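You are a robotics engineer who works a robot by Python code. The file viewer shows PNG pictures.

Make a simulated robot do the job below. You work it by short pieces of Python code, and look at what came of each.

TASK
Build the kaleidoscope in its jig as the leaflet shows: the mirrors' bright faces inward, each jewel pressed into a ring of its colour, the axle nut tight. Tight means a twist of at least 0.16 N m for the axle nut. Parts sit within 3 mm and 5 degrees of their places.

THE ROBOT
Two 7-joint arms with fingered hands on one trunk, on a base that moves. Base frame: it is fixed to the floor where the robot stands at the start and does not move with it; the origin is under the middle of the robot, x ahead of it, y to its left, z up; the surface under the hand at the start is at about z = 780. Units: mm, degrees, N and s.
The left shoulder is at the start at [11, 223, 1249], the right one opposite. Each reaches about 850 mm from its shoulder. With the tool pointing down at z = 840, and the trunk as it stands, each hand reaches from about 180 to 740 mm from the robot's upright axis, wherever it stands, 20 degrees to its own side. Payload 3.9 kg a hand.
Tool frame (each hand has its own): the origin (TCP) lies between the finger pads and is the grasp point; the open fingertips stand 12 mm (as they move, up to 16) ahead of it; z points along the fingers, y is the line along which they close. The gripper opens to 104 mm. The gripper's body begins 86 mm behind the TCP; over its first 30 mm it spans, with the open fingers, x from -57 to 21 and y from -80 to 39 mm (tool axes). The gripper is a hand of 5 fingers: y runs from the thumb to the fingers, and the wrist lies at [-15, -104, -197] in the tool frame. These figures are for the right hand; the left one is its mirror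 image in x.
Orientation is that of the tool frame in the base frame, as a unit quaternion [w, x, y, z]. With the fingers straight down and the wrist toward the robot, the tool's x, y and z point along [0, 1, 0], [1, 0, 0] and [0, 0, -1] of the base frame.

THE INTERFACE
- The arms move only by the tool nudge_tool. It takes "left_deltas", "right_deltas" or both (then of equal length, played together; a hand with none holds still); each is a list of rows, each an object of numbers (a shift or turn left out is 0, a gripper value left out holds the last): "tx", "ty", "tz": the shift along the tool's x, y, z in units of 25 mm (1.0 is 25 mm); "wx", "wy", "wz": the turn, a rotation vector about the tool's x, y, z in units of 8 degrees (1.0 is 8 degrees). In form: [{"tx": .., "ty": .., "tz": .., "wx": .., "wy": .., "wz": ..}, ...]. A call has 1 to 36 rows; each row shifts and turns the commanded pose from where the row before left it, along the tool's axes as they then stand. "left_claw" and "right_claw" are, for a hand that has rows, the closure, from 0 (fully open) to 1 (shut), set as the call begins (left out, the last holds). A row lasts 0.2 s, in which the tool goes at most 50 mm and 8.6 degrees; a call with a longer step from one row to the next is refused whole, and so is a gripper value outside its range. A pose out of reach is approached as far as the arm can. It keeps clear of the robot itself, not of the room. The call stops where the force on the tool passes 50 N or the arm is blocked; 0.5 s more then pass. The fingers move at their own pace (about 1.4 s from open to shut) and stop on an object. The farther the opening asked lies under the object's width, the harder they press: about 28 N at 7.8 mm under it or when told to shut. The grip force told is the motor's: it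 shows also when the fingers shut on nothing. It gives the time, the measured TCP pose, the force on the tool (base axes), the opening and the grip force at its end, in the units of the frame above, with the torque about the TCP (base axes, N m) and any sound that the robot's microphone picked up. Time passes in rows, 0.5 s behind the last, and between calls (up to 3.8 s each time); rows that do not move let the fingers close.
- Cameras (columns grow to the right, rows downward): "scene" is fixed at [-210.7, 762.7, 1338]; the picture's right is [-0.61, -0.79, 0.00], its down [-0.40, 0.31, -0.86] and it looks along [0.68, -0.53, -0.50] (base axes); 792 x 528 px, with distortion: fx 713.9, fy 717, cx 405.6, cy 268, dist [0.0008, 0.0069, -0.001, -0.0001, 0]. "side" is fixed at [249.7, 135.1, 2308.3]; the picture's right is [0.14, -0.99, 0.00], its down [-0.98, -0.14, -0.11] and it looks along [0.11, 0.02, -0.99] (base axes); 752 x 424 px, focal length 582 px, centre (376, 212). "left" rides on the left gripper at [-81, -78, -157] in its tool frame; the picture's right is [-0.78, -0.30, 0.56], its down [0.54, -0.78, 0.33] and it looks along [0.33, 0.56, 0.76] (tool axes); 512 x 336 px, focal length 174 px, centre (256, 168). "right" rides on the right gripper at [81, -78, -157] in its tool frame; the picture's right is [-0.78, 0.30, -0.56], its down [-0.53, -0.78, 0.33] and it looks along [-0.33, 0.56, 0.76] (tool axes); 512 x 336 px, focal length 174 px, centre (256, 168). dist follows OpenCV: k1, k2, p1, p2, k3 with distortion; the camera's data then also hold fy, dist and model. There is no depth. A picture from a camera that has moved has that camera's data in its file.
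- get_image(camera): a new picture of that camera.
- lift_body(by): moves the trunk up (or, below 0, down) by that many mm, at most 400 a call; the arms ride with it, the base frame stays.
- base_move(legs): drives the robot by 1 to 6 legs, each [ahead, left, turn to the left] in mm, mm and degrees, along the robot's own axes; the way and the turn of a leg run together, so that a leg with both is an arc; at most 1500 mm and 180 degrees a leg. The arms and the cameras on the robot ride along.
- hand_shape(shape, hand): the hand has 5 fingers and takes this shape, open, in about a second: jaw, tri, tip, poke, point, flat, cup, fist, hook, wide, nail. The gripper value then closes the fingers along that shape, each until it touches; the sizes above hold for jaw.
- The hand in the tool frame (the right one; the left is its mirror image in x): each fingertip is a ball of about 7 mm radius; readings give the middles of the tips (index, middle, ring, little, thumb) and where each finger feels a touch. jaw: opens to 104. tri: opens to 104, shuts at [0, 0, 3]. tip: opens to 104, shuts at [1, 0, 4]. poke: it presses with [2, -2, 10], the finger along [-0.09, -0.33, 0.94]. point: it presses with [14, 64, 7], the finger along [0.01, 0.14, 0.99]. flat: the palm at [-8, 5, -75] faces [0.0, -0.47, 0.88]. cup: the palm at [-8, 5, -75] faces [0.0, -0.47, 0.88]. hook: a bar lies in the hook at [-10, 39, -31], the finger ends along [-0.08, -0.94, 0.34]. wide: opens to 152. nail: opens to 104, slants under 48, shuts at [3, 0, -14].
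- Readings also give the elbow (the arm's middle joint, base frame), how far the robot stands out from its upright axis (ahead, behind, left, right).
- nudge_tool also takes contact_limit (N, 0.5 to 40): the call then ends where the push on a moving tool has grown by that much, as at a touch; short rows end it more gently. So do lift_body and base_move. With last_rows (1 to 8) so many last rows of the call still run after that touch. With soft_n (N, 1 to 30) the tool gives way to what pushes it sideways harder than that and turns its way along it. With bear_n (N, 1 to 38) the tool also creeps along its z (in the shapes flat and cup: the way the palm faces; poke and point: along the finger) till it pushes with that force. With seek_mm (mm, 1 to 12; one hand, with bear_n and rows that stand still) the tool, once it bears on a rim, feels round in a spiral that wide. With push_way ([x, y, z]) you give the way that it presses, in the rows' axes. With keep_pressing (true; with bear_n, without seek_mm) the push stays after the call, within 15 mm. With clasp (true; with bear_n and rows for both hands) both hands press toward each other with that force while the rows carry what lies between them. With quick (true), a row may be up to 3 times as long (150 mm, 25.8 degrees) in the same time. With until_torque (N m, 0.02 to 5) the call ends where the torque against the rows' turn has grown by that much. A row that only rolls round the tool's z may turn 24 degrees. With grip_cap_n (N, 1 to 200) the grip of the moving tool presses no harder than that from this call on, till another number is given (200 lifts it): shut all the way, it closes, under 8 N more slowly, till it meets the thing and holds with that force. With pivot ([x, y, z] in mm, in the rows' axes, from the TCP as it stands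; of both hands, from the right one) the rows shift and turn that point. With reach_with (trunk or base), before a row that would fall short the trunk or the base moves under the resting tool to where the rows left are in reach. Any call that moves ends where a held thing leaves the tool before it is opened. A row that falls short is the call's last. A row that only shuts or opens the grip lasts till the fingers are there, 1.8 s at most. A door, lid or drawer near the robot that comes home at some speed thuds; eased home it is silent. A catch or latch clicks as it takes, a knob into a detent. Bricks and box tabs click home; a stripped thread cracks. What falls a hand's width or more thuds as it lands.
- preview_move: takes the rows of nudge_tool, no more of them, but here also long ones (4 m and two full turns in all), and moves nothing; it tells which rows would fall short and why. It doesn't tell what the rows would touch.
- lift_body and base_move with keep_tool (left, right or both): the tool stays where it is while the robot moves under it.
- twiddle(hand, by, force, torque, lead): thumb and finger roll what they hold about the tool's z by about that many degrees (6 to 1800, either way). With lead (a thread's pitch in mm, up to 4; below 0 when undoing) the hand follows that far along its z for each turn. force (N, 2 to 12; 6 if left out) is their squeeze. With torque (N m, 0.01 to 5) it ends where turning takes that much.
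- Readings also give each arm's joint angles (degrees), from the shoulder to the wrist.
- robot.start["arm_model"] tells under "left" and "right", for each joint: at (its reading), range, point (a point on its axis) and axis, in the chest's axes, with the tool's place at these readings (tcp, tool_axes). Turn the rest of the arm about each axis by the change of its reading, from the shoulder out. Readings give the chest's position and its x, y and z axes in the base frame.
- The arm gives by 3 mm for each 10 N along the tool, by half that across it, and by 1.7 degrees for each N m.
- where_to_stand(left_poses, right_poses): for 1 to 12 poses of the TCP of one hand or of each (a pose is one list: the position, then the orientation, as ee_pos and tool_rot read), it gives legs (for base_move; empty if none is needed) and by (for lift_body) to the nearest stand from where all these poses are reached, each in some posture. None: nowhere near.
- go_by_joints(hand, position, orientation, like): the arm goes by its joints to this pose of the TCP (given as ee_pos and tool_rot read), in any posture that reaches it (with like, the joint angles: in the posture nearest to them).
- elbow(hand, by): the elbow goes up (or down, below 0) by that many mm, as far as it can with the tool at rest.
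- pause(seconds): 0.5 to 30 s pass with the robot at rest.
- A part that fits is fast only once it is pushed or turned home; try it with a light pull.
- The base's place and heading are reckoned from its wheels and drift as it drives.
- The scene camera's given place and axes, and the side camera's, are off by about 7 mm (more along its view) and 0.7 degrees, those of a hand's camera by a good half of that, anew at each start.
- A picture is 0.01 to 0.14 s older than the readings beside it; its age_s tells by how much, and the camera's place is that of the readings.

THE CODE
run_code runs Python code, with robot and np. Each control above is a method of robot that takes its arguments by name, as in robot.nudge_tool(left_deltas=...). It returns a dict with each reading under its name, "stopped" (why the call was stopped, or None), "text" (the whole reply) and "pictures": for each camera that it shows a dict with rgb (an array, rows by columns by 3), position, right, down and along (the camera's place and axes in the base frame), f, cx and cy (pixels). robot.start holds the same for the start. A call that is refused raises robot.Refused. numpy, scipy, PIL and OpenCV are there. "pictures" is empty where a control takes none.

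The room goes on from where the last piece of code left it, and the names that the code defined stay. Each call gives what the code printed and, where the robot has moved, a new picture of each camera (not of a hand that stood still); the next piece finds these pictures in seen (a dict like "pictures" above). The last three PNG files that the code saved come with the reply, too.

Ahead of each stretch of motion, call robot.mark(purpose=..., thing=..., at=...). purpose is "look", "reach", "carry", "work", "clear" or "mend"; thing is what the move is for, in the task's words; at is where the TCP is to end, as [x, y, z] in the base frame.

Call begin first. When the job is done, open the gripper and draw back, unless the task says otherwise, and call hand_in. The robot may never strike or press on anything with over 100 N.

Request:
begin()

```text
The code runs in /workdir/runs/start0.
t: 0.0
left_ee_pos: [469.7, 176.6, 1177.3]
left_tool_rot: [0.0, 0.706, 0.708, -0.001]
left_wrist_force: [-0.1, -0.4, 0.0]
left_moment: [0.01, 0.01, 0.02]
left_opening: 103.5
left_gripper_force: 0.1
left_shape: jaw
left_fingertips: [[-4.9, 58.1, 2.5], [10.9, 58.7, 3.6], [27.6, 59.4, 0.5], [43.7, 57.9, -18.7], [-0.6, -58.9, 2.5]]
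left_joint angles: [82.7, 43.2, -55.6, 114.4, 61.7, -102.6, 58.4]
left_elbow: [259.6, 432.8, 1225.9]
right_ee_pos: [498.4, -211.2, 1135.6]
right_tool_rot: [0.0, 0.707, 0.707, 0.0]
right_wrist_force: [-0.8, 0.5, 0.6]
right_moment: [-0.01, 0.0, 0.0]
right_opening: 103.6
right_gripper_force: 0.1
right_shape: jaw
right_fingertips: [[6.5, 58.1, 2.9], [-10.8, 59.5, 4.2], [-28.4, 59.7, -0.8], [-43.2, 57.1, -19.1], [0.2, -59.0, 1.8]]
right_joint angles: [55.5, 26.6, -21.9, 110.9, 34.5, -115.3, 31.4]
right_elbow: [268.4, -362.2, 1097.1]
trunk travel left (down, up): [-363.0, 28.0]
robot x, y, heading: [-0.4, -2.7, -0.0]
stands out: [575.0, 324.0, 511.0, 437.0]
chest position: [-27.5, 0.8, 1248.4]
chest axes: [[1.0, 0.0, -0.0054], [0.0, 1.0, -0.0002], [0.0054, 0.0002, 1.0]]
at 0 s; pictures: scene, right, left, side
```

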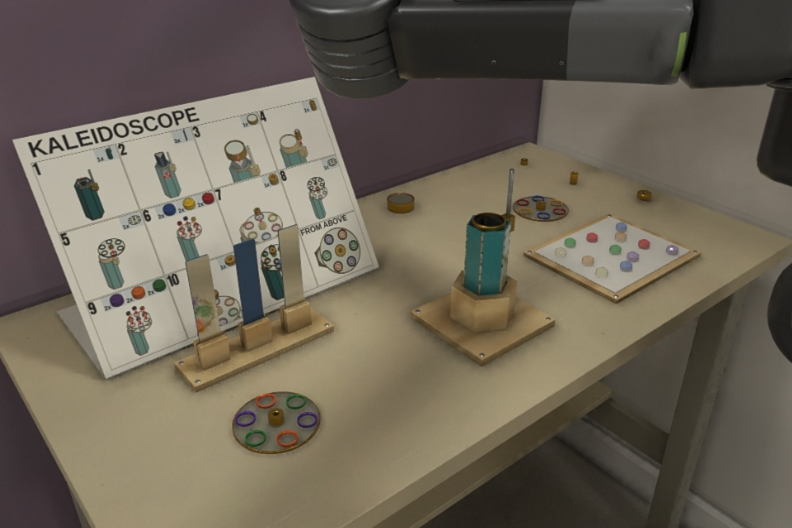

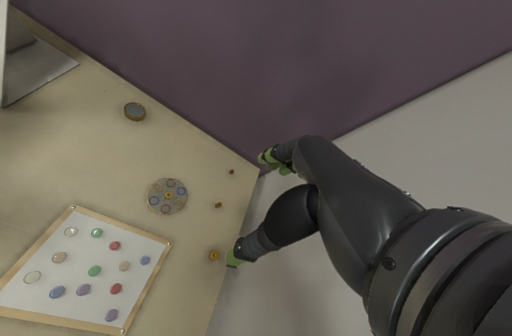

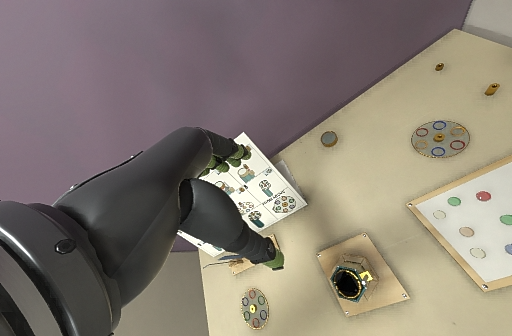

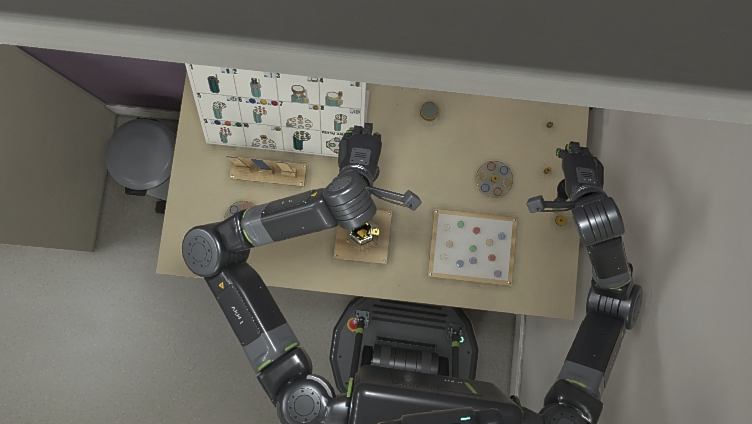

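```python
import numpy as np, cv2, json
from PIL import Image
print(robot.start.keys())
P=robot.start['pictures']
for k,v in P.items():
    print(k,{a:(b if a!='rgb' else b.shape) for a,b in v.items()})
def crop(img,box,s,name):
    im=Image.fromarray(img).crop(box); im=im.resize((int(im.width*s),int(im.height*s)),Image.LANCZOS); im.save(name)
crop(P['scene']['rgb'],(0,70,400,390),3.5,'a.png')
crop(P['side']['rgb'],(170,50,400,200),6,'b.png')
crop(P['scene']['rgb'],(370,130,720,370),4,'c.png')
print(robot.start['arm_model'])
print([m for m in dir(robot) if not m.startswith('_')])
```

```text
dict_keys(['stopped', 'text', 't', 'left_ee_pos', 'left_tool_rot', 'left_wrist_force', 'left_moment', 'left_opening', 'left_gripper_force', 'left_shape', 'left_fingertips', 'left_joint angles', 'left_elbow', 'right_ee_pos', 'right_tool_rot', 'right_wrist_force', 'right_moment', 'right_opening', 'right_gripper_force', 'right_shape', 'right_fingertips', 'right_joint angles', 'right_elbow', 'trunk travel left (down, up)', 'robot x, y, heading', 'stands out', 'chest position', 'chest axes', 'pictures', 'arm_model'])
scene {'position': array([-210.7,  762.7, 1338. ]), 'right': array([-0.6132, -0.7899,  0.    ]), 'down': array([-0.398 ,  0.309 , -0.8638]), 'along': array([ 0.6823, -0.5296, -0.5039]), 'f': 713.9, 'cx': 405.6, 'cy': 268.0, 'fy': 717.0, 'dist': array([ 0.0008,  0.0069, -0.001 , -0.0001,  0.    ]), 'model': 'radial', 'age_s': 0.046, 'rgb': (528, 792, 3)}
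right {'position': array([ 420.8, -130.9, 1293.2]), 'right': array([ 0.297 , -0.7764,  0.5559]), 'down': array([-0.7772, -0.5347, -0.3316]), 'along': array([ 0.5547, -0.3336, -0.7622]), 'f': 174.2, 'cx': 256.0, 'cy': 168.0, 'age_s': 0.03, 'rgb': (336, 512, 3)}
left {'position': array([ 391. ,   94.9, 1333.1]), 'right': array([-0.2955, -0.7759, -0.5573]), 'down': array([-0.7775,  0.5343, -0.3316]), 'along': array([ 0.555 ,  0.3354, -0.7612]), 'f': 174.2, 'cx': 256.0, 'cy': 168.0, 'age_s': 0.014, 'rgb': (336, 512, 3)}
side {'position': array([ 249.7,  135.1, 2308.3]), 'right': array([ 0.1418, -0.9899,  0.    ]), 'down': array([-0.9842, -0.141 , -0.1069]), 'along': array([ 0.1058,  0.0152, -0.9943]), 'f': 582.5, 'cx': 376.0, 'cy': 212.0, 'age_s': 0.029, 'rgb': (424, 752, 3)}
{'left': {'at': [82.71, 43.16, -55.62, 114.4, 61.7, -102.57, 58.42], 'range': [[-66.0, 170.0], [-23.0, 147.0], [-147.0, 147.0], [2.0, 144.0], [-164.0, 164.0], [-115.0, 115.0], [-172.0, 172.0]], 'point': [[38.0, 153.3, 0.6], [38.0, 222.8, 0.7], [109.1, 290.1, -8.3], [287.7, 434.9, -19.5], [332.8, 361.9, 29.7], [389.4, 191.1, 129.1], [422.7, 191.1, 85.3]], 'axis': [[0.0, -1.0, -0.0002], [0.1254, -0.0002, 0.9921], [-0.7237, -0.684, 0.0913], [0.2797, -0.4118, -0.8673], [-0.2755, 0.831, -0.4833], [-0.6771, -0.5246, -0.516], [-0.606, -0.0001, 0.7954]], 'slides': [False, False, False, False, False, False, False], 'tcp': [494.9, 176.1, -67.6], 'tool_axes': [[-0.001, 1.0, -0.0006], [1.0, 0.001, 0.0053], [0.0053, -0.0006, -1.0]]}, 'right': {'at': [55.54, 26.61, -21.91, 110.9, 34.45, -115.25, 31.44], 'range': [[-66.0, 170.0], [-23.0, 147.0], [-147.0, 147.0], [2.0, 144.0], [-164.0, 164.0], [-115.0, 115.0], [-172.0, 172.0]], 'point': [[38.0, -153.7, 0.6], [38.0, -223.3, 0.6], [110.5, -267.3, -49.0], [293.0, -363.3,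 -151.4], [345.8, -323.7, -77.9], [418.8, -226.8, 88.2], [452.2, -226.8, 44.4]], 'axis': [[0.0, -1.0, -0.0002], [-0.5646, 0.0001, -0.8254], [0.7379, -0.4479, -0.5048], [-0.1324, -0.8296, 0.5425], [0.3549, 0.4713, 0.8074], [0.4144, -0.8535, 0.316], [0.6065, 0.0001, -0.795]], 'slides': [False, False, False, False, False, False, False], 'tcp': [524.4, -211.7, -108.5], 'tool_axes': [[0.0003, 1.0, 0.0003], [1.0, -0.0003, 0.0059], [0.0059, 0.0003, -1.0]]}}
['Refused', 'start']
at 0 s; pictures: a.png, b.png, c.png
```

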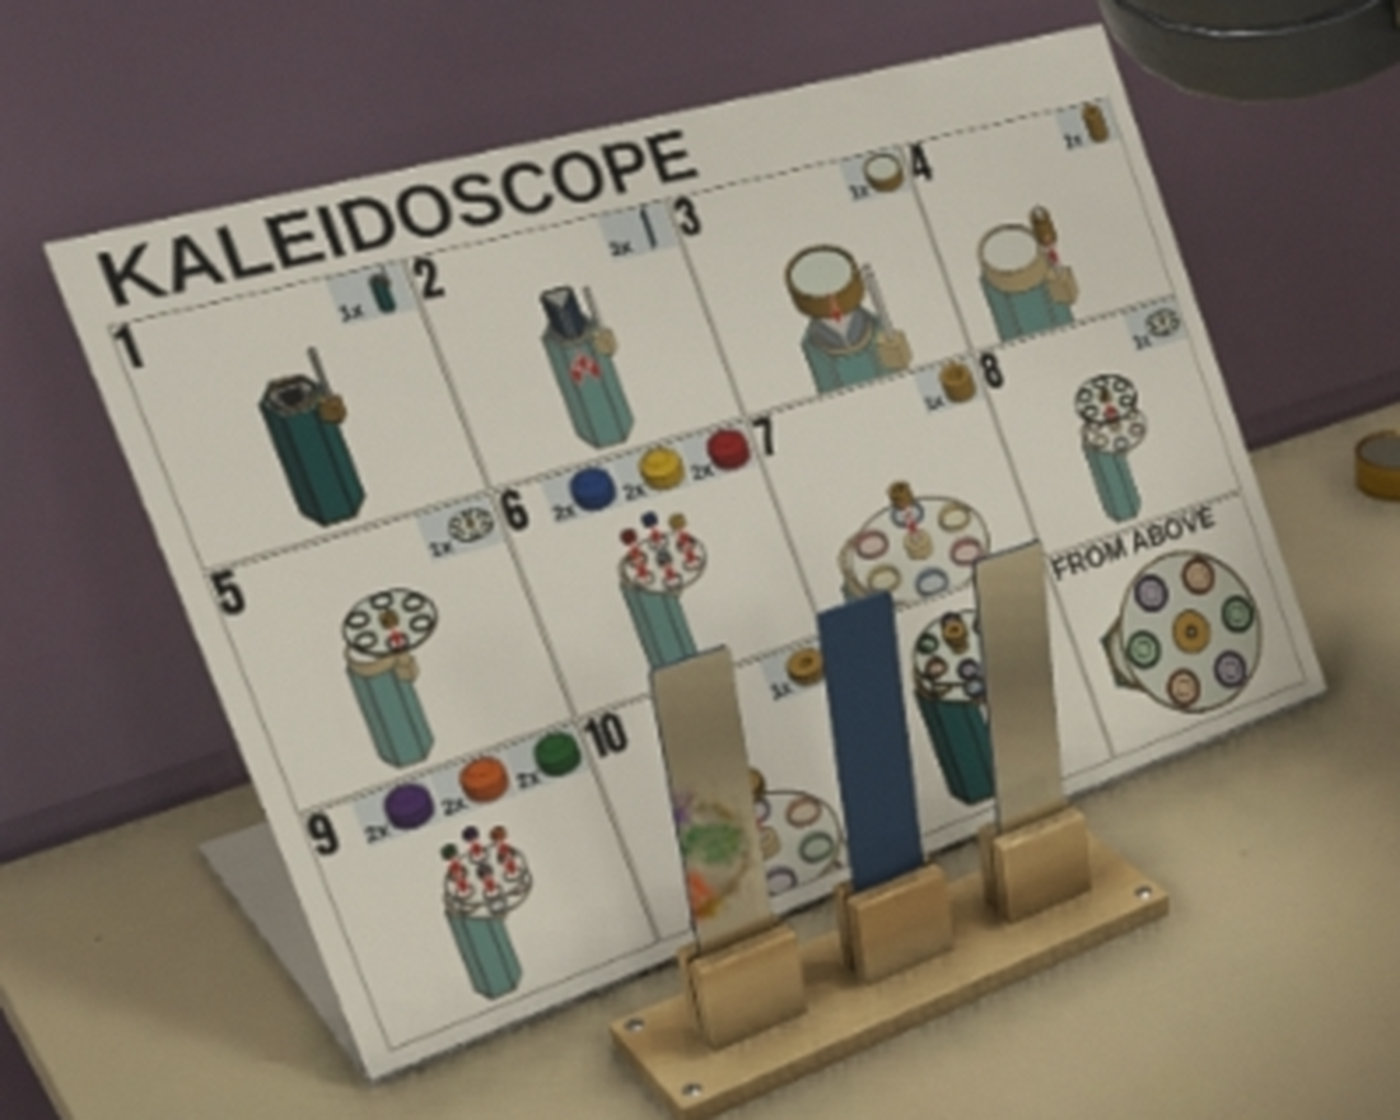

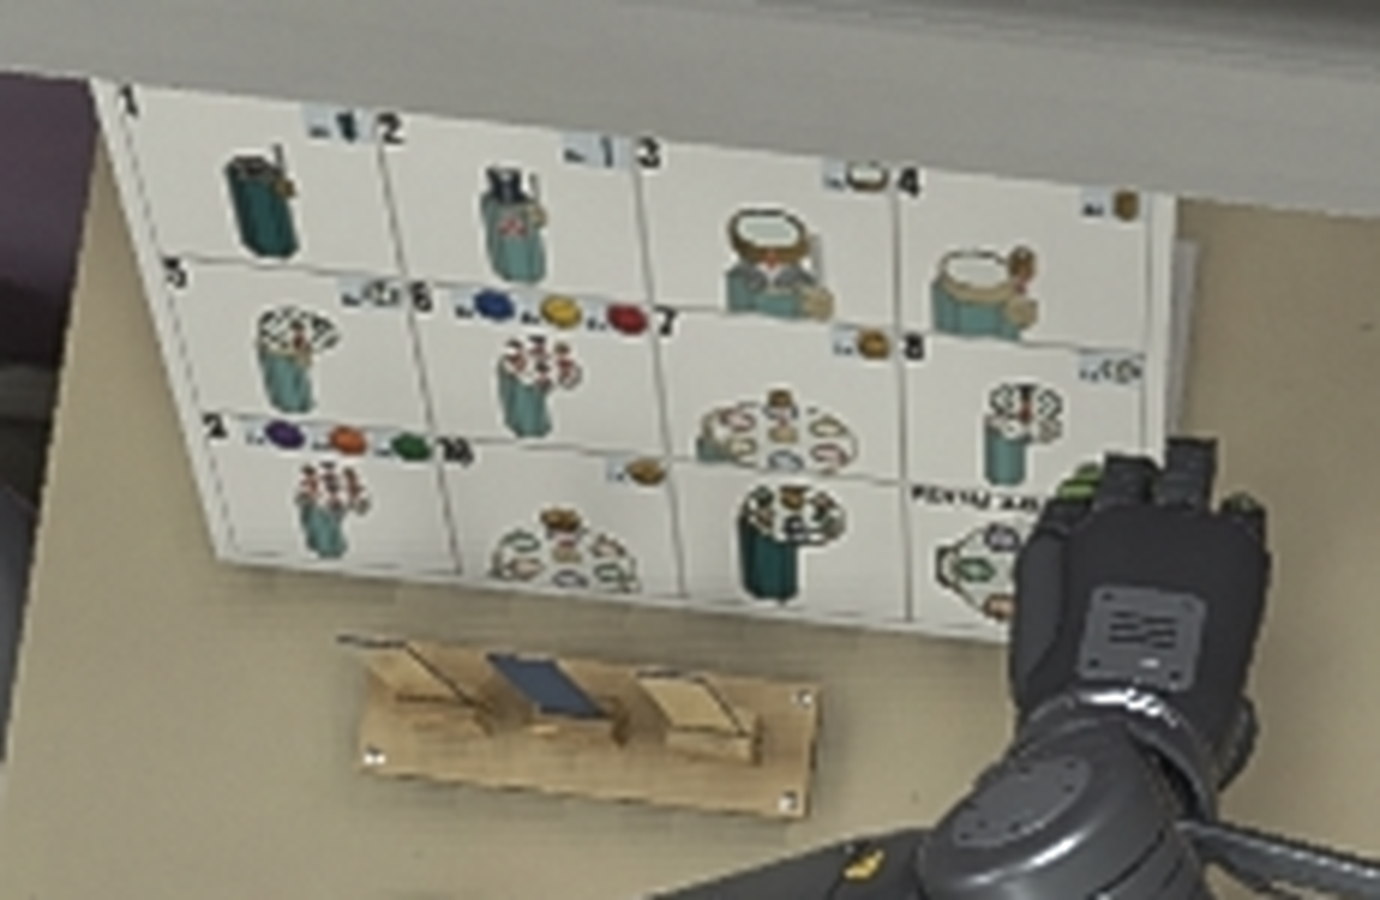

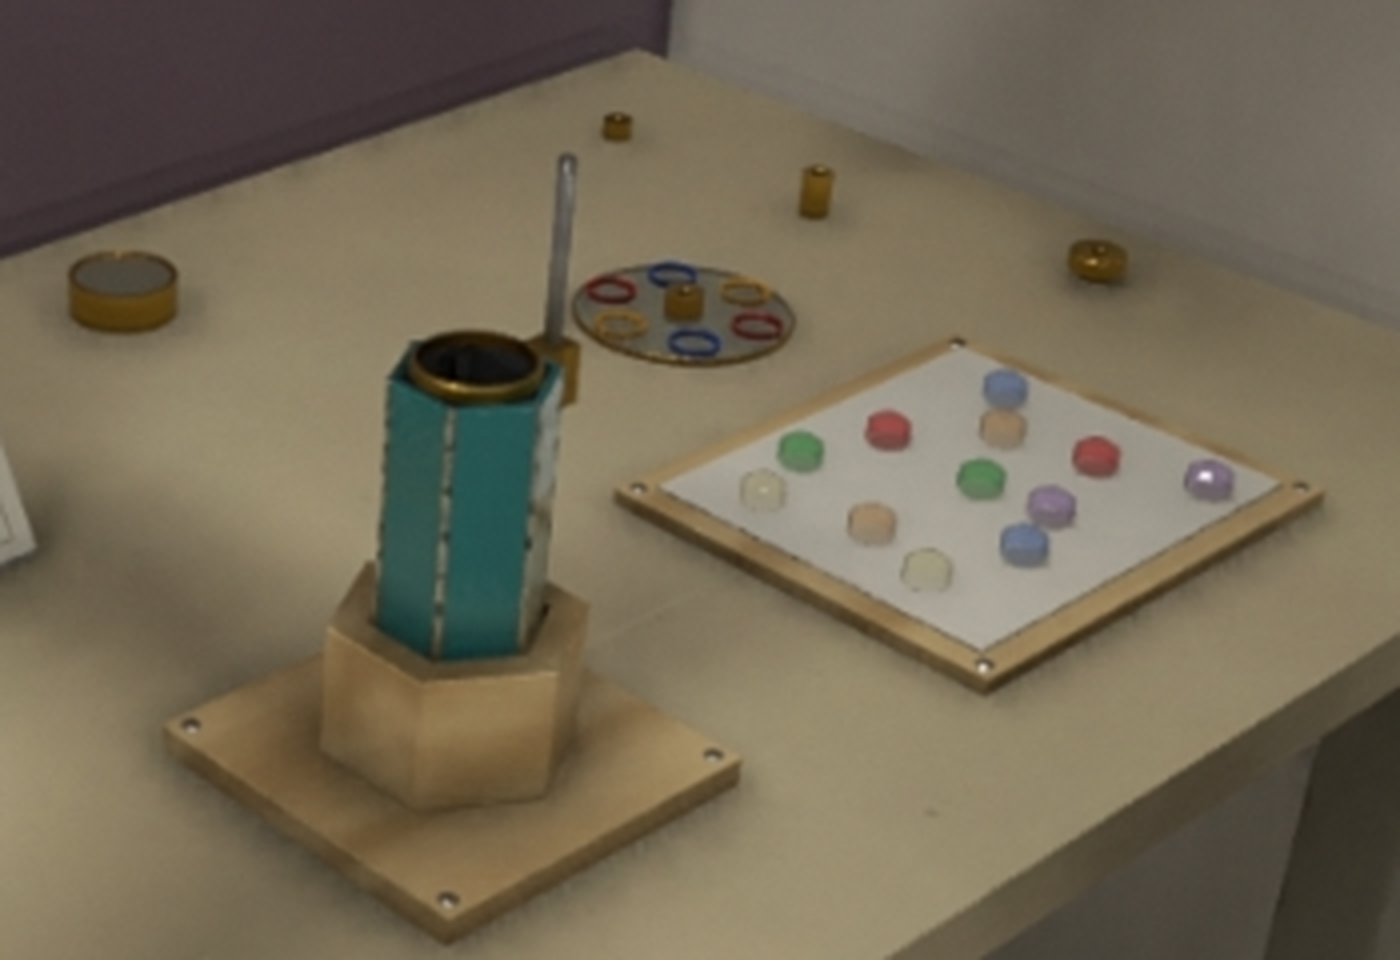

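```python
r=robot.get_image(camera='scene'); print(r.keys(), r['text'])
def grab(cam,n=6):
    L=[]
    for i in range(n):
        r=robot.get_image(camera=cam); p=r['pictures'][cam]; L.append(p['rgb'].astype(float))
    p=dict(p); p['rgb']=np.clip(np.mean(L,0)+.5,0,255).astype(np.uint8); p['std']=float(np.mean(np.std(L,0))); p['t']=r.get('t')
    return p
S0={c:grab(c,6) for c in ['scene','side','left','right']}
print({c:(S0[c]['std'],S0[c]['t']) for c in S0})
crop(S0['left']['rgb'],(200,200,430,336),6,'a.png')
crop(S0['side']['rgb'],(320,90,600,300),5,'b.png')
crop(S0['right']['rgb'],(0,90,280,336),5,'c.png')
```

```text
dict_keys(['stopped', 'text', 'taken', 'pictures']) taken
{'scene': (0.6640132286194184, None), 'side': (0.671160986376833, None), 'left': (2.5948391633841137, None), 'right': (3.898554395235405, None)}
at 0 s; pictures: a.png, b.png, c.png
```

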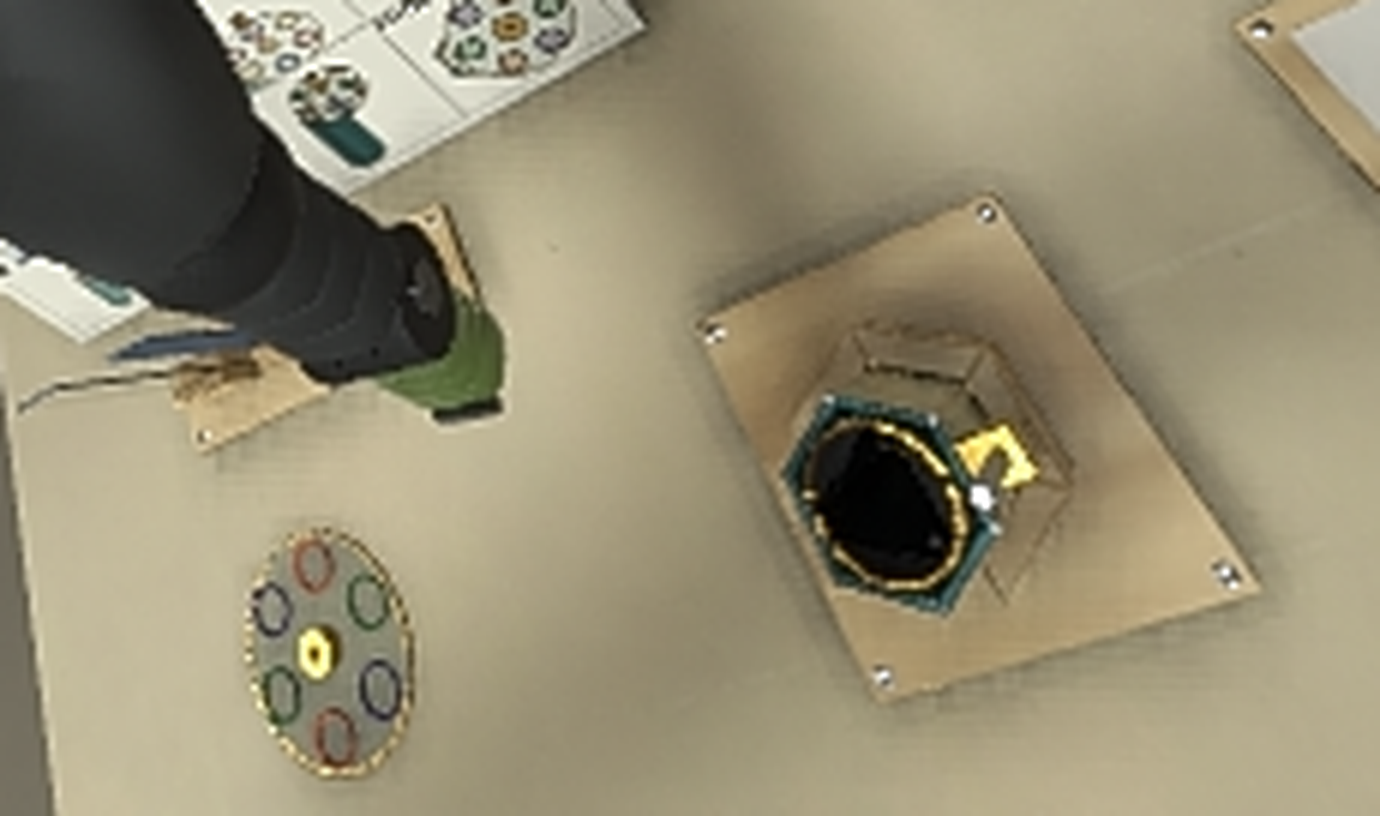

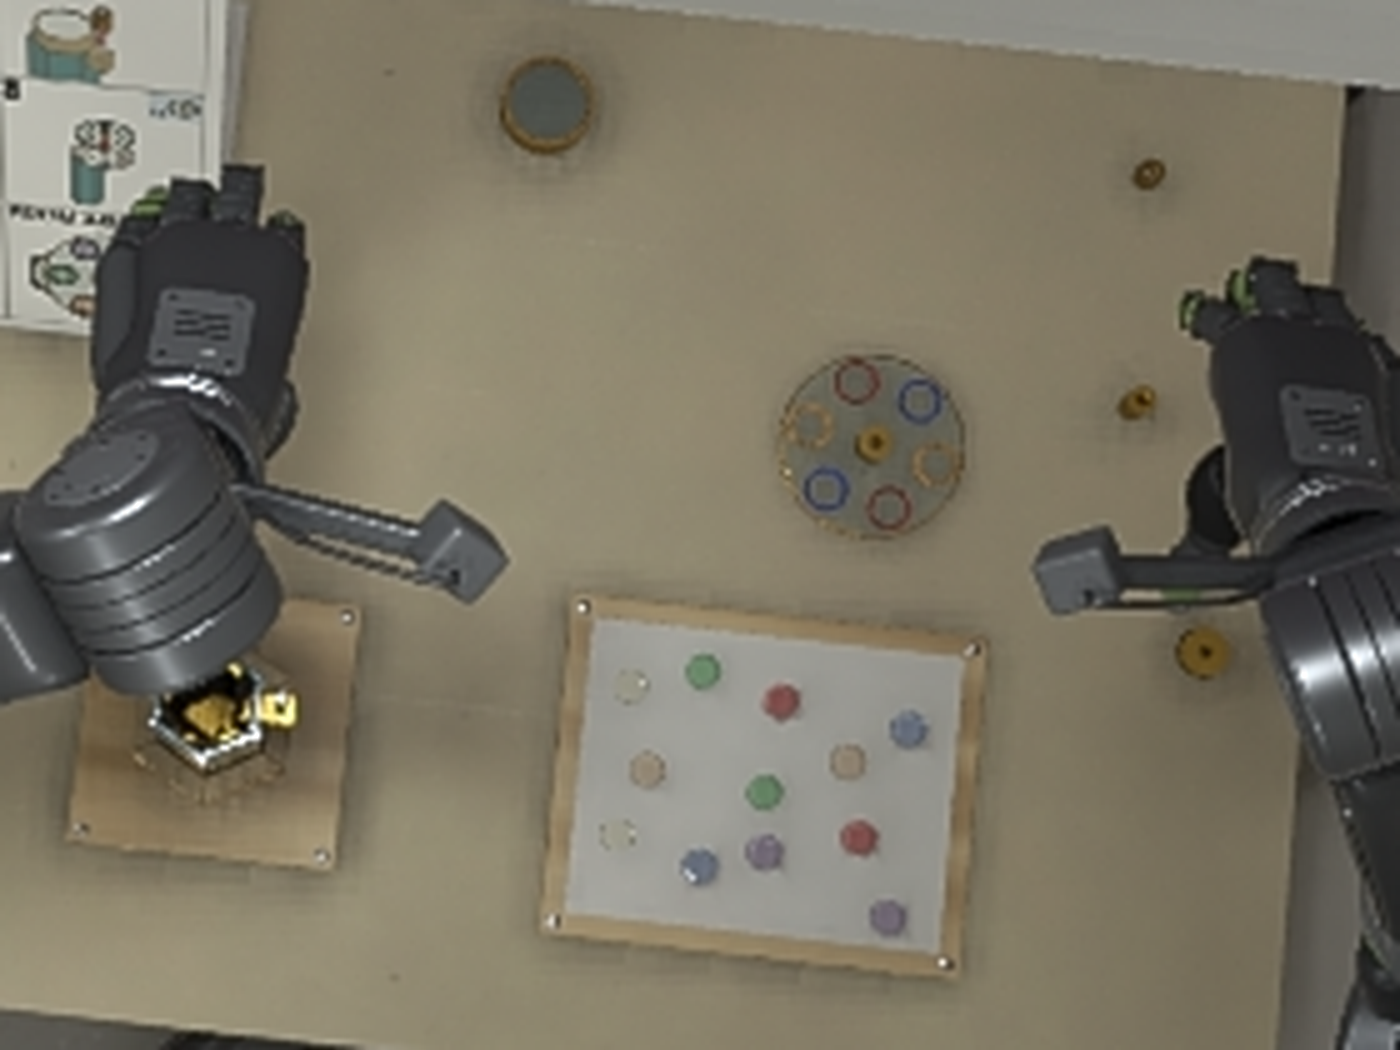

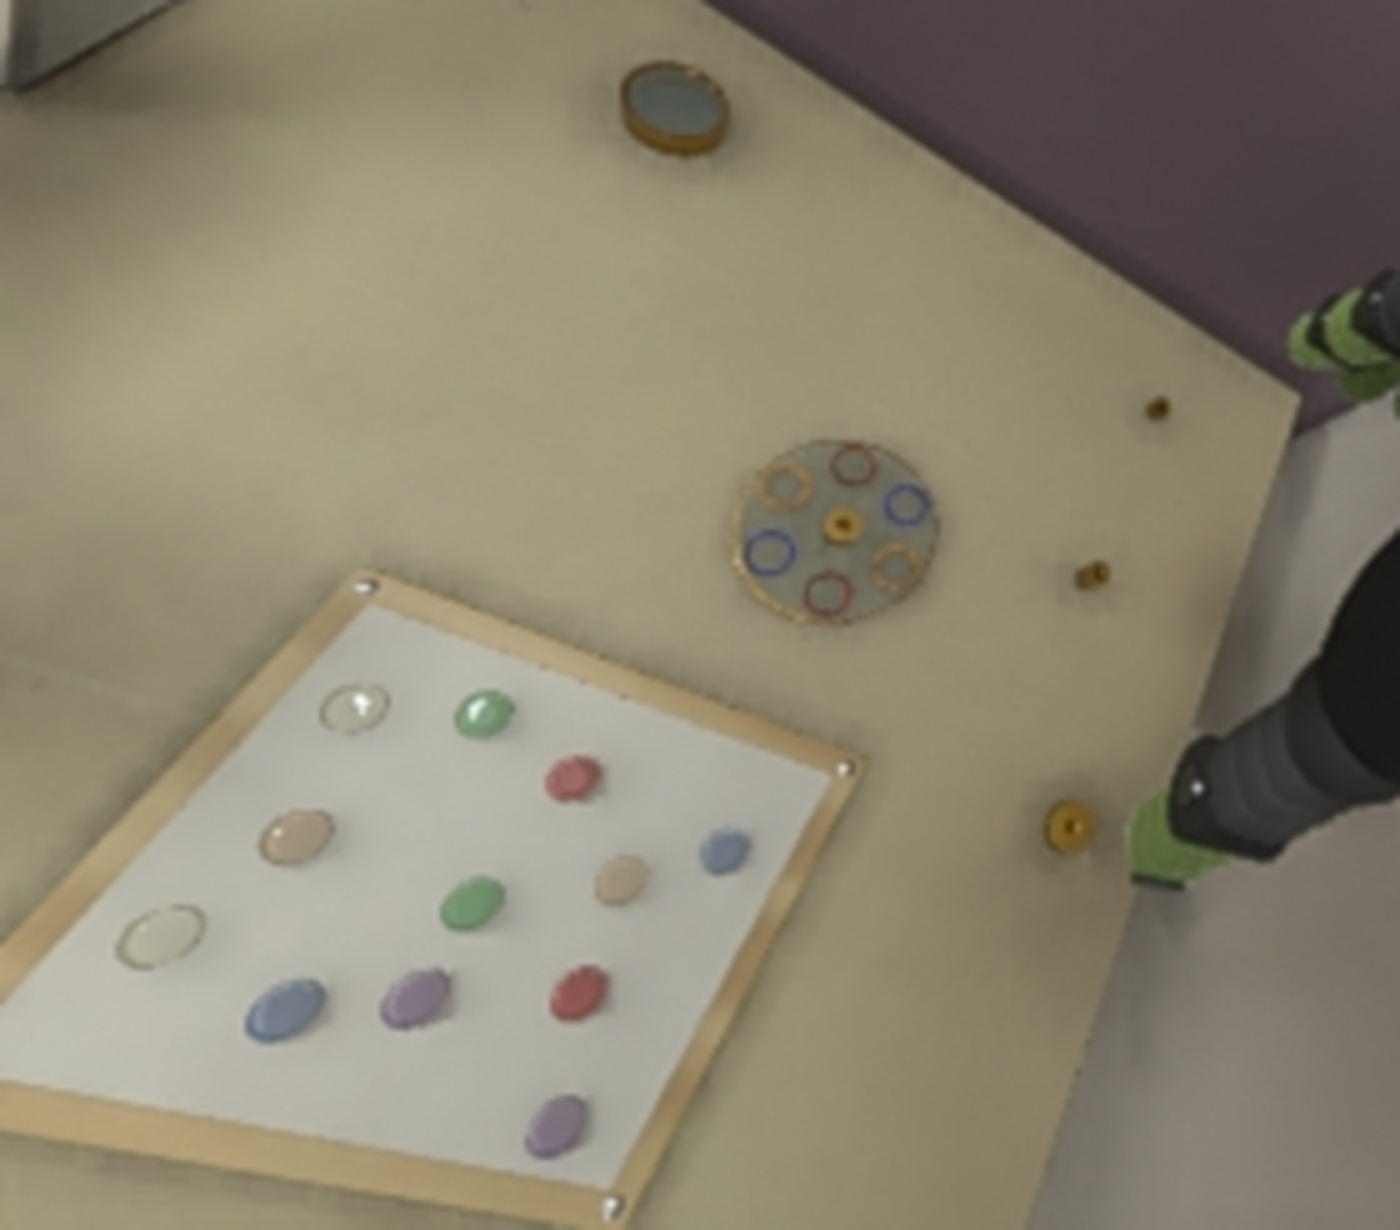

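```python
from scipy.spatial.transform import Rotation as Rot
from scipy.optimize import least_squares
from PIL import ImageDraw
def camR(p): 
    M=np.array([p['right'],p['down'],p['along']],float); u,s,vt=np.linalg.svd(M); return u@vt
def proj(p,X):
    X=np.atleast_2d(np.array(X,float)); c=(X-p['position'])@camR(p).T
    x=c[:,0]/c[:,2]; y=c[:,1]/c[:,2]
    if 'dist' in p:
        k1,k2,p1,p2,k3=p['dist']; r2=x*x+y*y; k=1+k1*r2+k2*r2*r2+k3*r2**3
        x,y=x*k+2*p1*x*y+p2*(r2+2*x*x), y*k+p1*(r2+2*y*y)+2*p2*x*y
    return np.c_[p['f']*x+p['cx'],p.get('fy',p['f'])*y+p['cy']]
def ray(p,uv):
    x=(uv[0]-p['cx'])/p['f']; y=(uv[1]-p['cy'])/p.get('fy',p['f'])
    if 'dist' in p:
        k1,k2,p1,p2,k3=p['dist']; x0,y0=x,y
        for i in range(8):
            r2=x*x+y*y; k=1+k1*r2+k2*r2*r2+k3*r2**3
            x,y=(x0-(2*p1*x*y+p2*(r2+2*x*x)))/k,(y0-(p1*(r2+2*y*y)+2*p2*x*y))/k
    d=camR(p).T@np.array([x,y,1.]); return d/np.linalg.norm(d)
def onz(p,uv,z):
    d=ray(p,uv); return p['position']+d*(z-p['position'][2])/d[2]
def tri(obs):
    A=np.zeros((3,3));b=np.zeros(3)
    for p,uv in obs:
        d=ray(p,uv);M=np.eye(3)-np.outer(d,d);A+=M;b+=M@p['position']
    X=np.linalg.solve(A,b); return X,[np.round(proj(p,X)[0]-uv,2) for p,uv in obs]
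# zoom with ticks: continuous pixel coords (pixel i spans i..i+1)
def zoom(p,box,s,name=None,pts=None,gain=1,gamma=1,grid=10,lines=None):
    img=p['rgb'] if isinstance(p,dict) else p
    if gain!=1 or gamma!=1: img=np.clip(255*(img/255.*gain)**gamma,0,255).astype(np.uint8)
    box=tuple(int(round(b)) for b in box)
    im=Image.fromarray(img).crop(box); im=im.resize((int(im.width*s),int(im.height*s)),Image.BICUBIC)
    d=ImageDraw.Draw(im)
    if grid:
        for x in range(-(-box[0]//grid)*grid,box[2],grid):
            d.line([((x-box[0])*s,0),((x-box[0])*s,8)],fill=(255,255,0)); d.text(((x-box[0])*s+2,8),str(x),fill=(255,255,0))
        for y in range(-(-box[1]//grid)*grid,box[3],grid):
            d.line([(0,(y-box[1])*s),(8,(y-box[1])*s)],fill=(255,255,0)); d.text((10,(y-box[1])*s-5),str(y),fill=(255,255,0))
    if pts is not None:
        for u,v in np.array(pts).reshape(-1,2):
            x=(u-box[0])*s;y=(v-box[1])*s; d.line([(x-4,y),(x+4,y)],fill=(255,0,255)); d.line([(x,y-4),(x,y+4)],fill=(255,0,255))
    if lines is not None:
        for L in lines:
            d.line([((u-box[0])*s,(v-box[1])*s) for u,v in L],fill=(255,0,255))
    if name: im.save(name)
    return im
def tile(ims,name,cols=3):
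    w=max(i.width for i in ims);h=max(i.height for i in ims);rows=-(-len(ims)//cols)
    T=Image.new('RGB',(w*min(cols,len(ims)),h*rows))
    for k,i in enumerate(ims): T.paste(i,((k%cols)*w,(k//cols)*h))
    T.save(name)
S0={c:grab(c,16) for c in ['scene','side','left','right']}
zoom(S0['scene'],(165,215,345,400),7,'a.png')
tile([zoom(S0['side'],(340,215,390,255),14,gamma=.6),zoom(S0['left'],(325,258,375,306),14,gamma=.5),zoom(S0['scene'],(460,195,525,245),11,gamma=.6),zoom(S0['side'],(220,148,315,192),8)],'b.png',2)
zoom(S0['scene'],(60,100,280,220),7,'c.png')
```

```text
at 0 s; pictures: a.png, b.png, c.png
```

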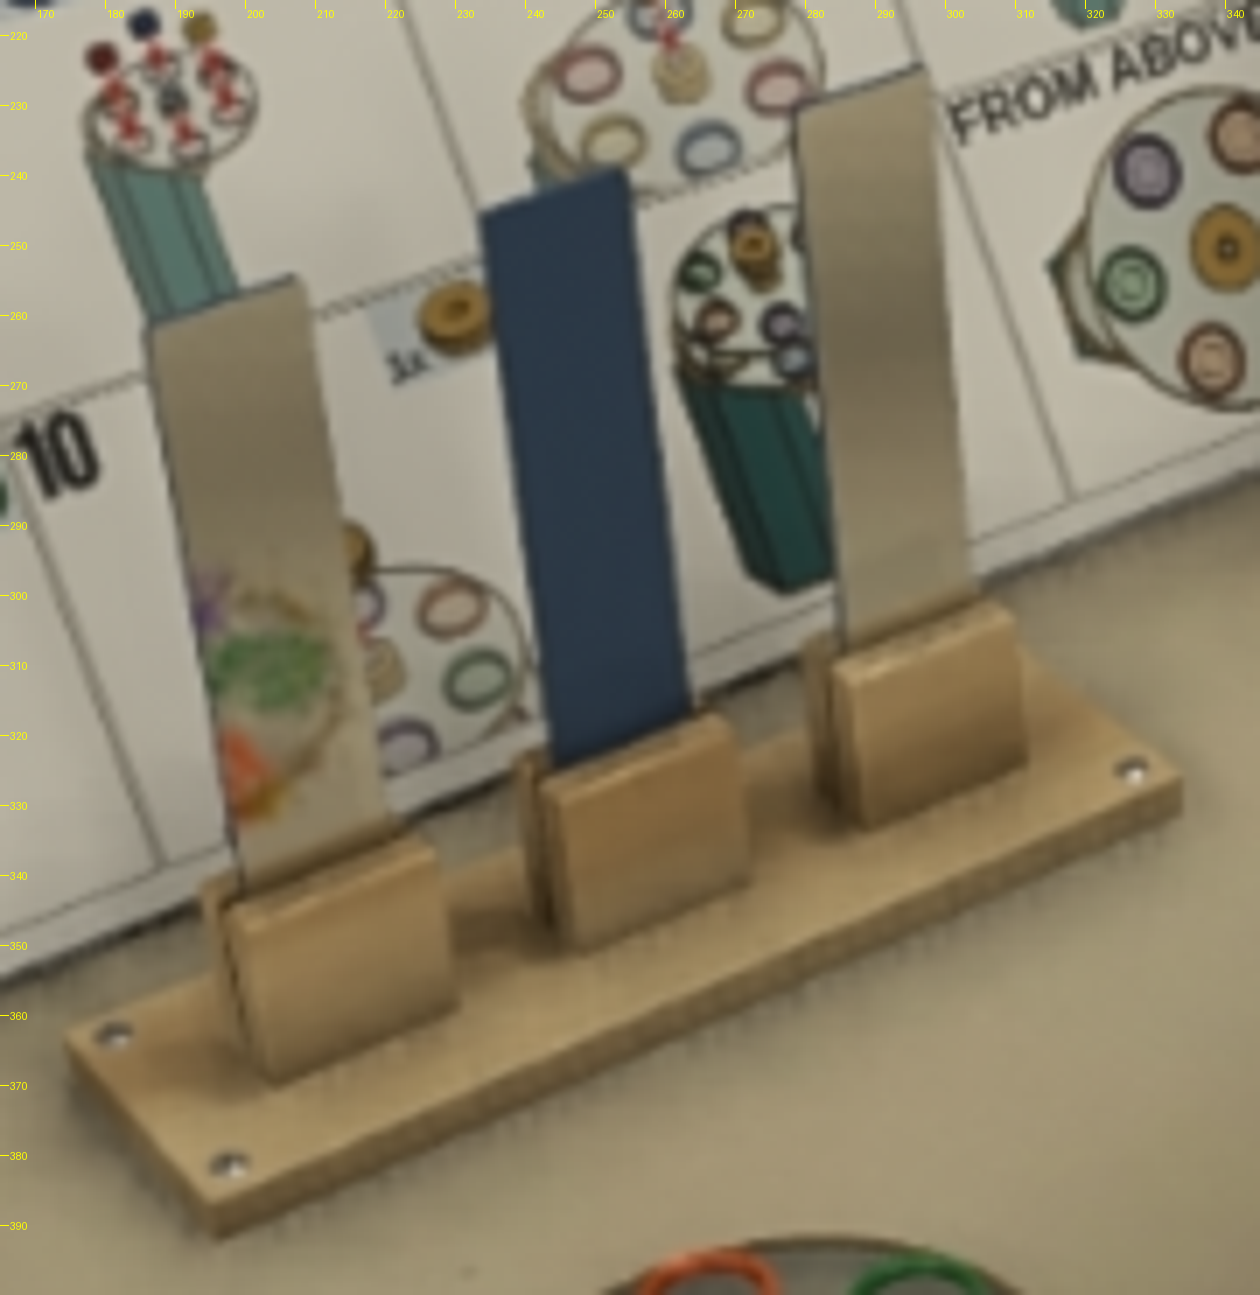

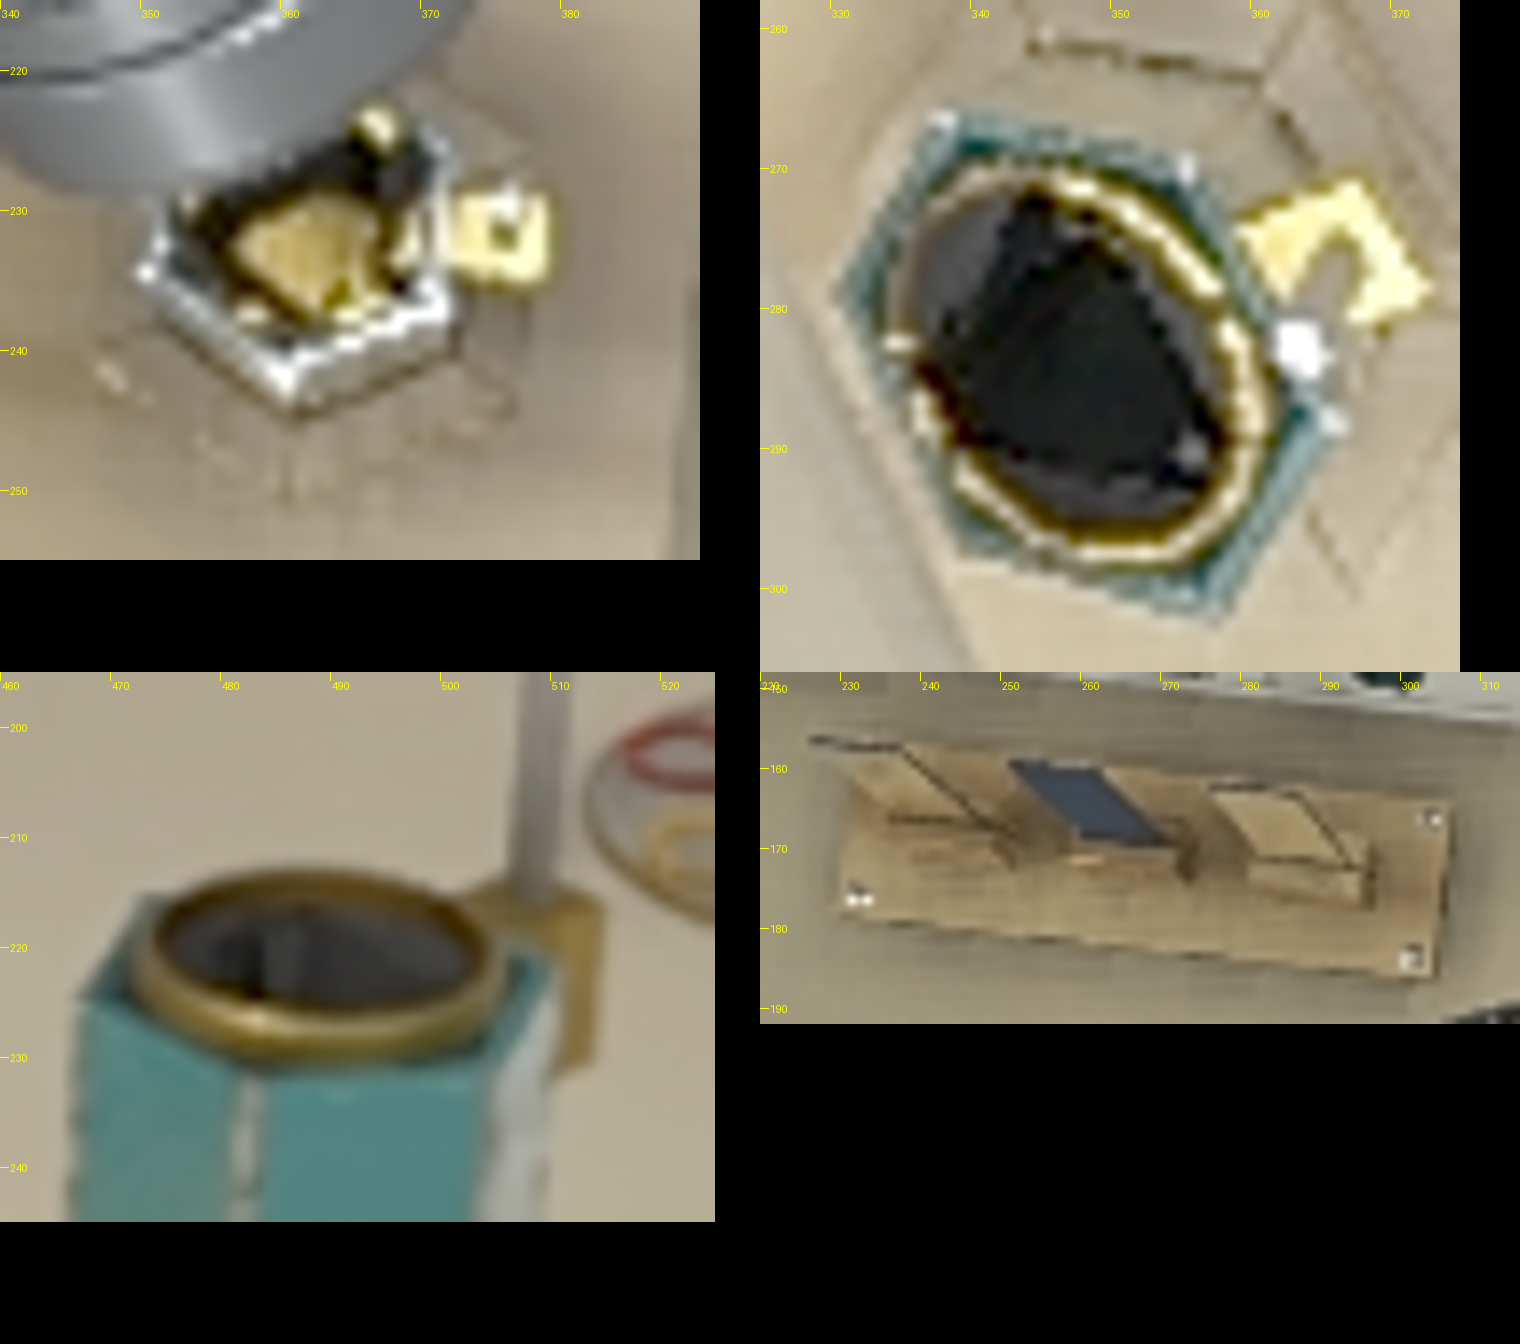

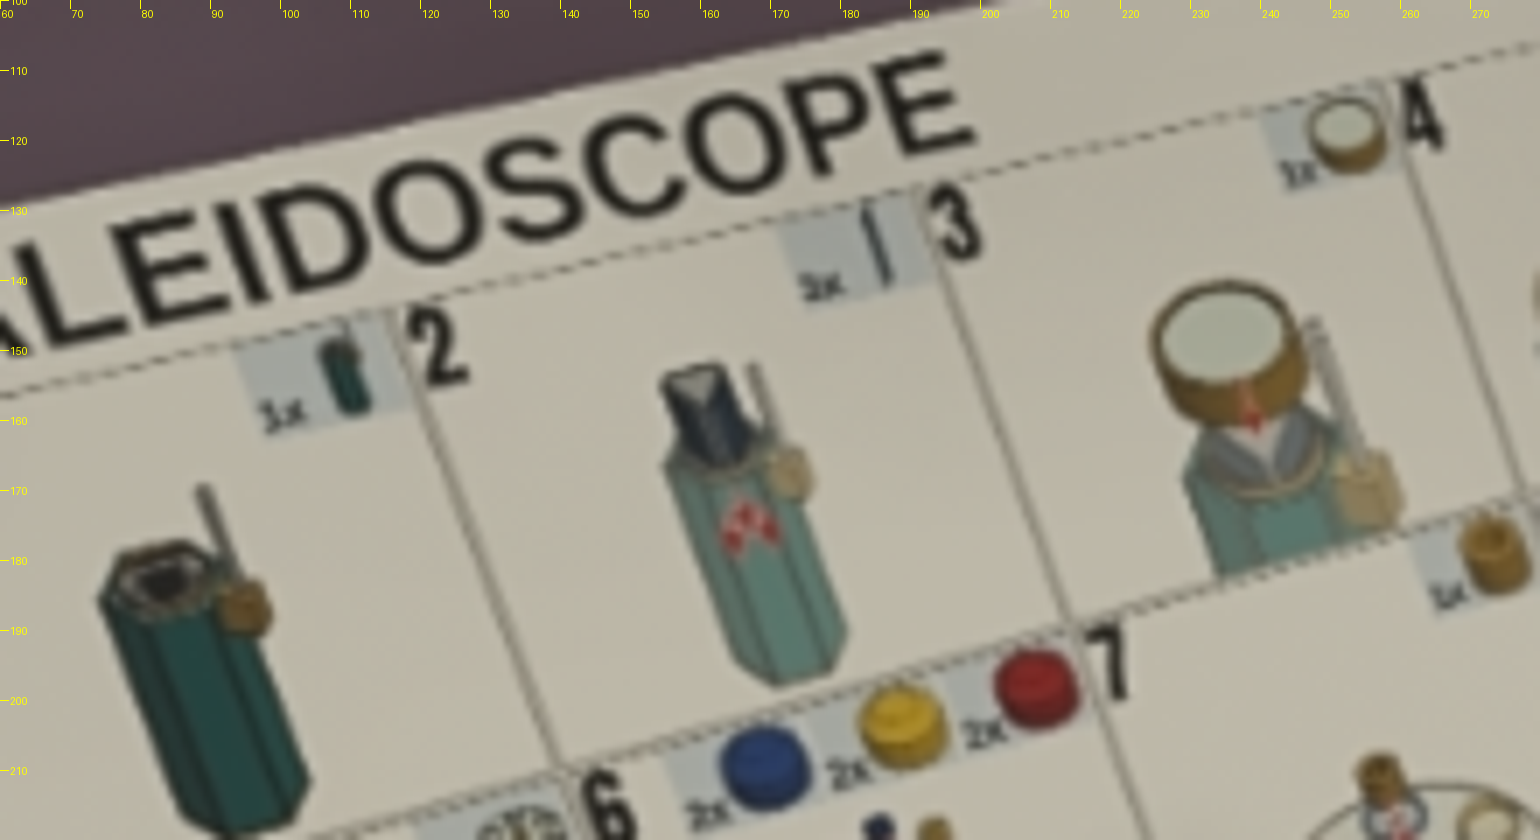

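```python
obs0={
'scene':{'J_fl':(417.8,311.2),'J_nl':(482.3,355),'J_nr':(548.4,318.8),'T_fl':(529.6,252.3),'T_nl':(616.3,296.3),'T_nr':(695.3,251.8),'T_fr':(609.5,215.8),
  'R_fl':(181.4,363),'R_nl':(197.8,381.4),'R_nr':(327,325),'axle':(512,169.3),'sS':(524.4,159.6),'sL':(574.4,172.7),'nut':(644.5,192.8),'w1':(541.2,202.6),'w2':(275.5,412),'cap':(400.8,198.6)},
'side':{'J_fr':(389.5,213.5),'J_nl':(336.2,255.8),'J_nr':(384.4,261.4),'T_fl':(436.7,211.5),'T_nl':(430.8,274.2),'T_nr':(509,282.8),'T_fr':(514.4,220),
  'R_nl':(232.4,176),'R_nr':(301.5,183.8),'R_fr':(304,166.2),'sS':(550.3,124.3),'sL':(548.4,170),'nut':(561.2,220.4),'w1':(495.2,178.3),'cap':(429.6,110.4),'axle':(376.3,230.3)},
'left':{'J_fl':(318.7,255.3),'J_fr':(364.5,235.3),'J_nr':(404.5,295.7),'J_nl':(347.3,313),'T_fl':(410.3,204.8),'R_nl':(234,272.8),'axle':(363.5,282.9),'w2':(252.6,309),'w1':(440,137),'sS':(440,66),'sL':(494,86),'cap':(329,138),'T_nl':(485,287)},
'right':{'T_fl':(73.3,207.4),'T_fr':(169.3,243.8),'T_nr':(122.6,331.4),'sS':(231.8,171.3),'sL':(220,204.4),'nut':(214.4,255.4),'w1':(168.6,194.8),'cap':(135.2,110.3)}}
def showobs(p,o,name,r=9,s=11,cols=7):
    ims=[]
    for k,(u,v) in o.items():
        im=zoom(p,(int(u)-r,int(v)-r,int(u)+r,int(v)+r),s,pts=[(u,v)],grid=5); ImageDraw.Draw(im).text((60,im.height-14),k,fill=(255,0,0)); ims.append(im)
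    if name: tile(ims,name,cols)
    return ims
showobs(S0['scene'],obs0['scene'],'a.png');showobs(S0['side'],obs0['side'],'b.png')
tile(showobs(S0['left'],obs0['left'],None)+showobs(S0['right'],obs0['right'],None),'c.png',7)
```

```text
at 0 s; pictures: a.png, b.png, c.png
```

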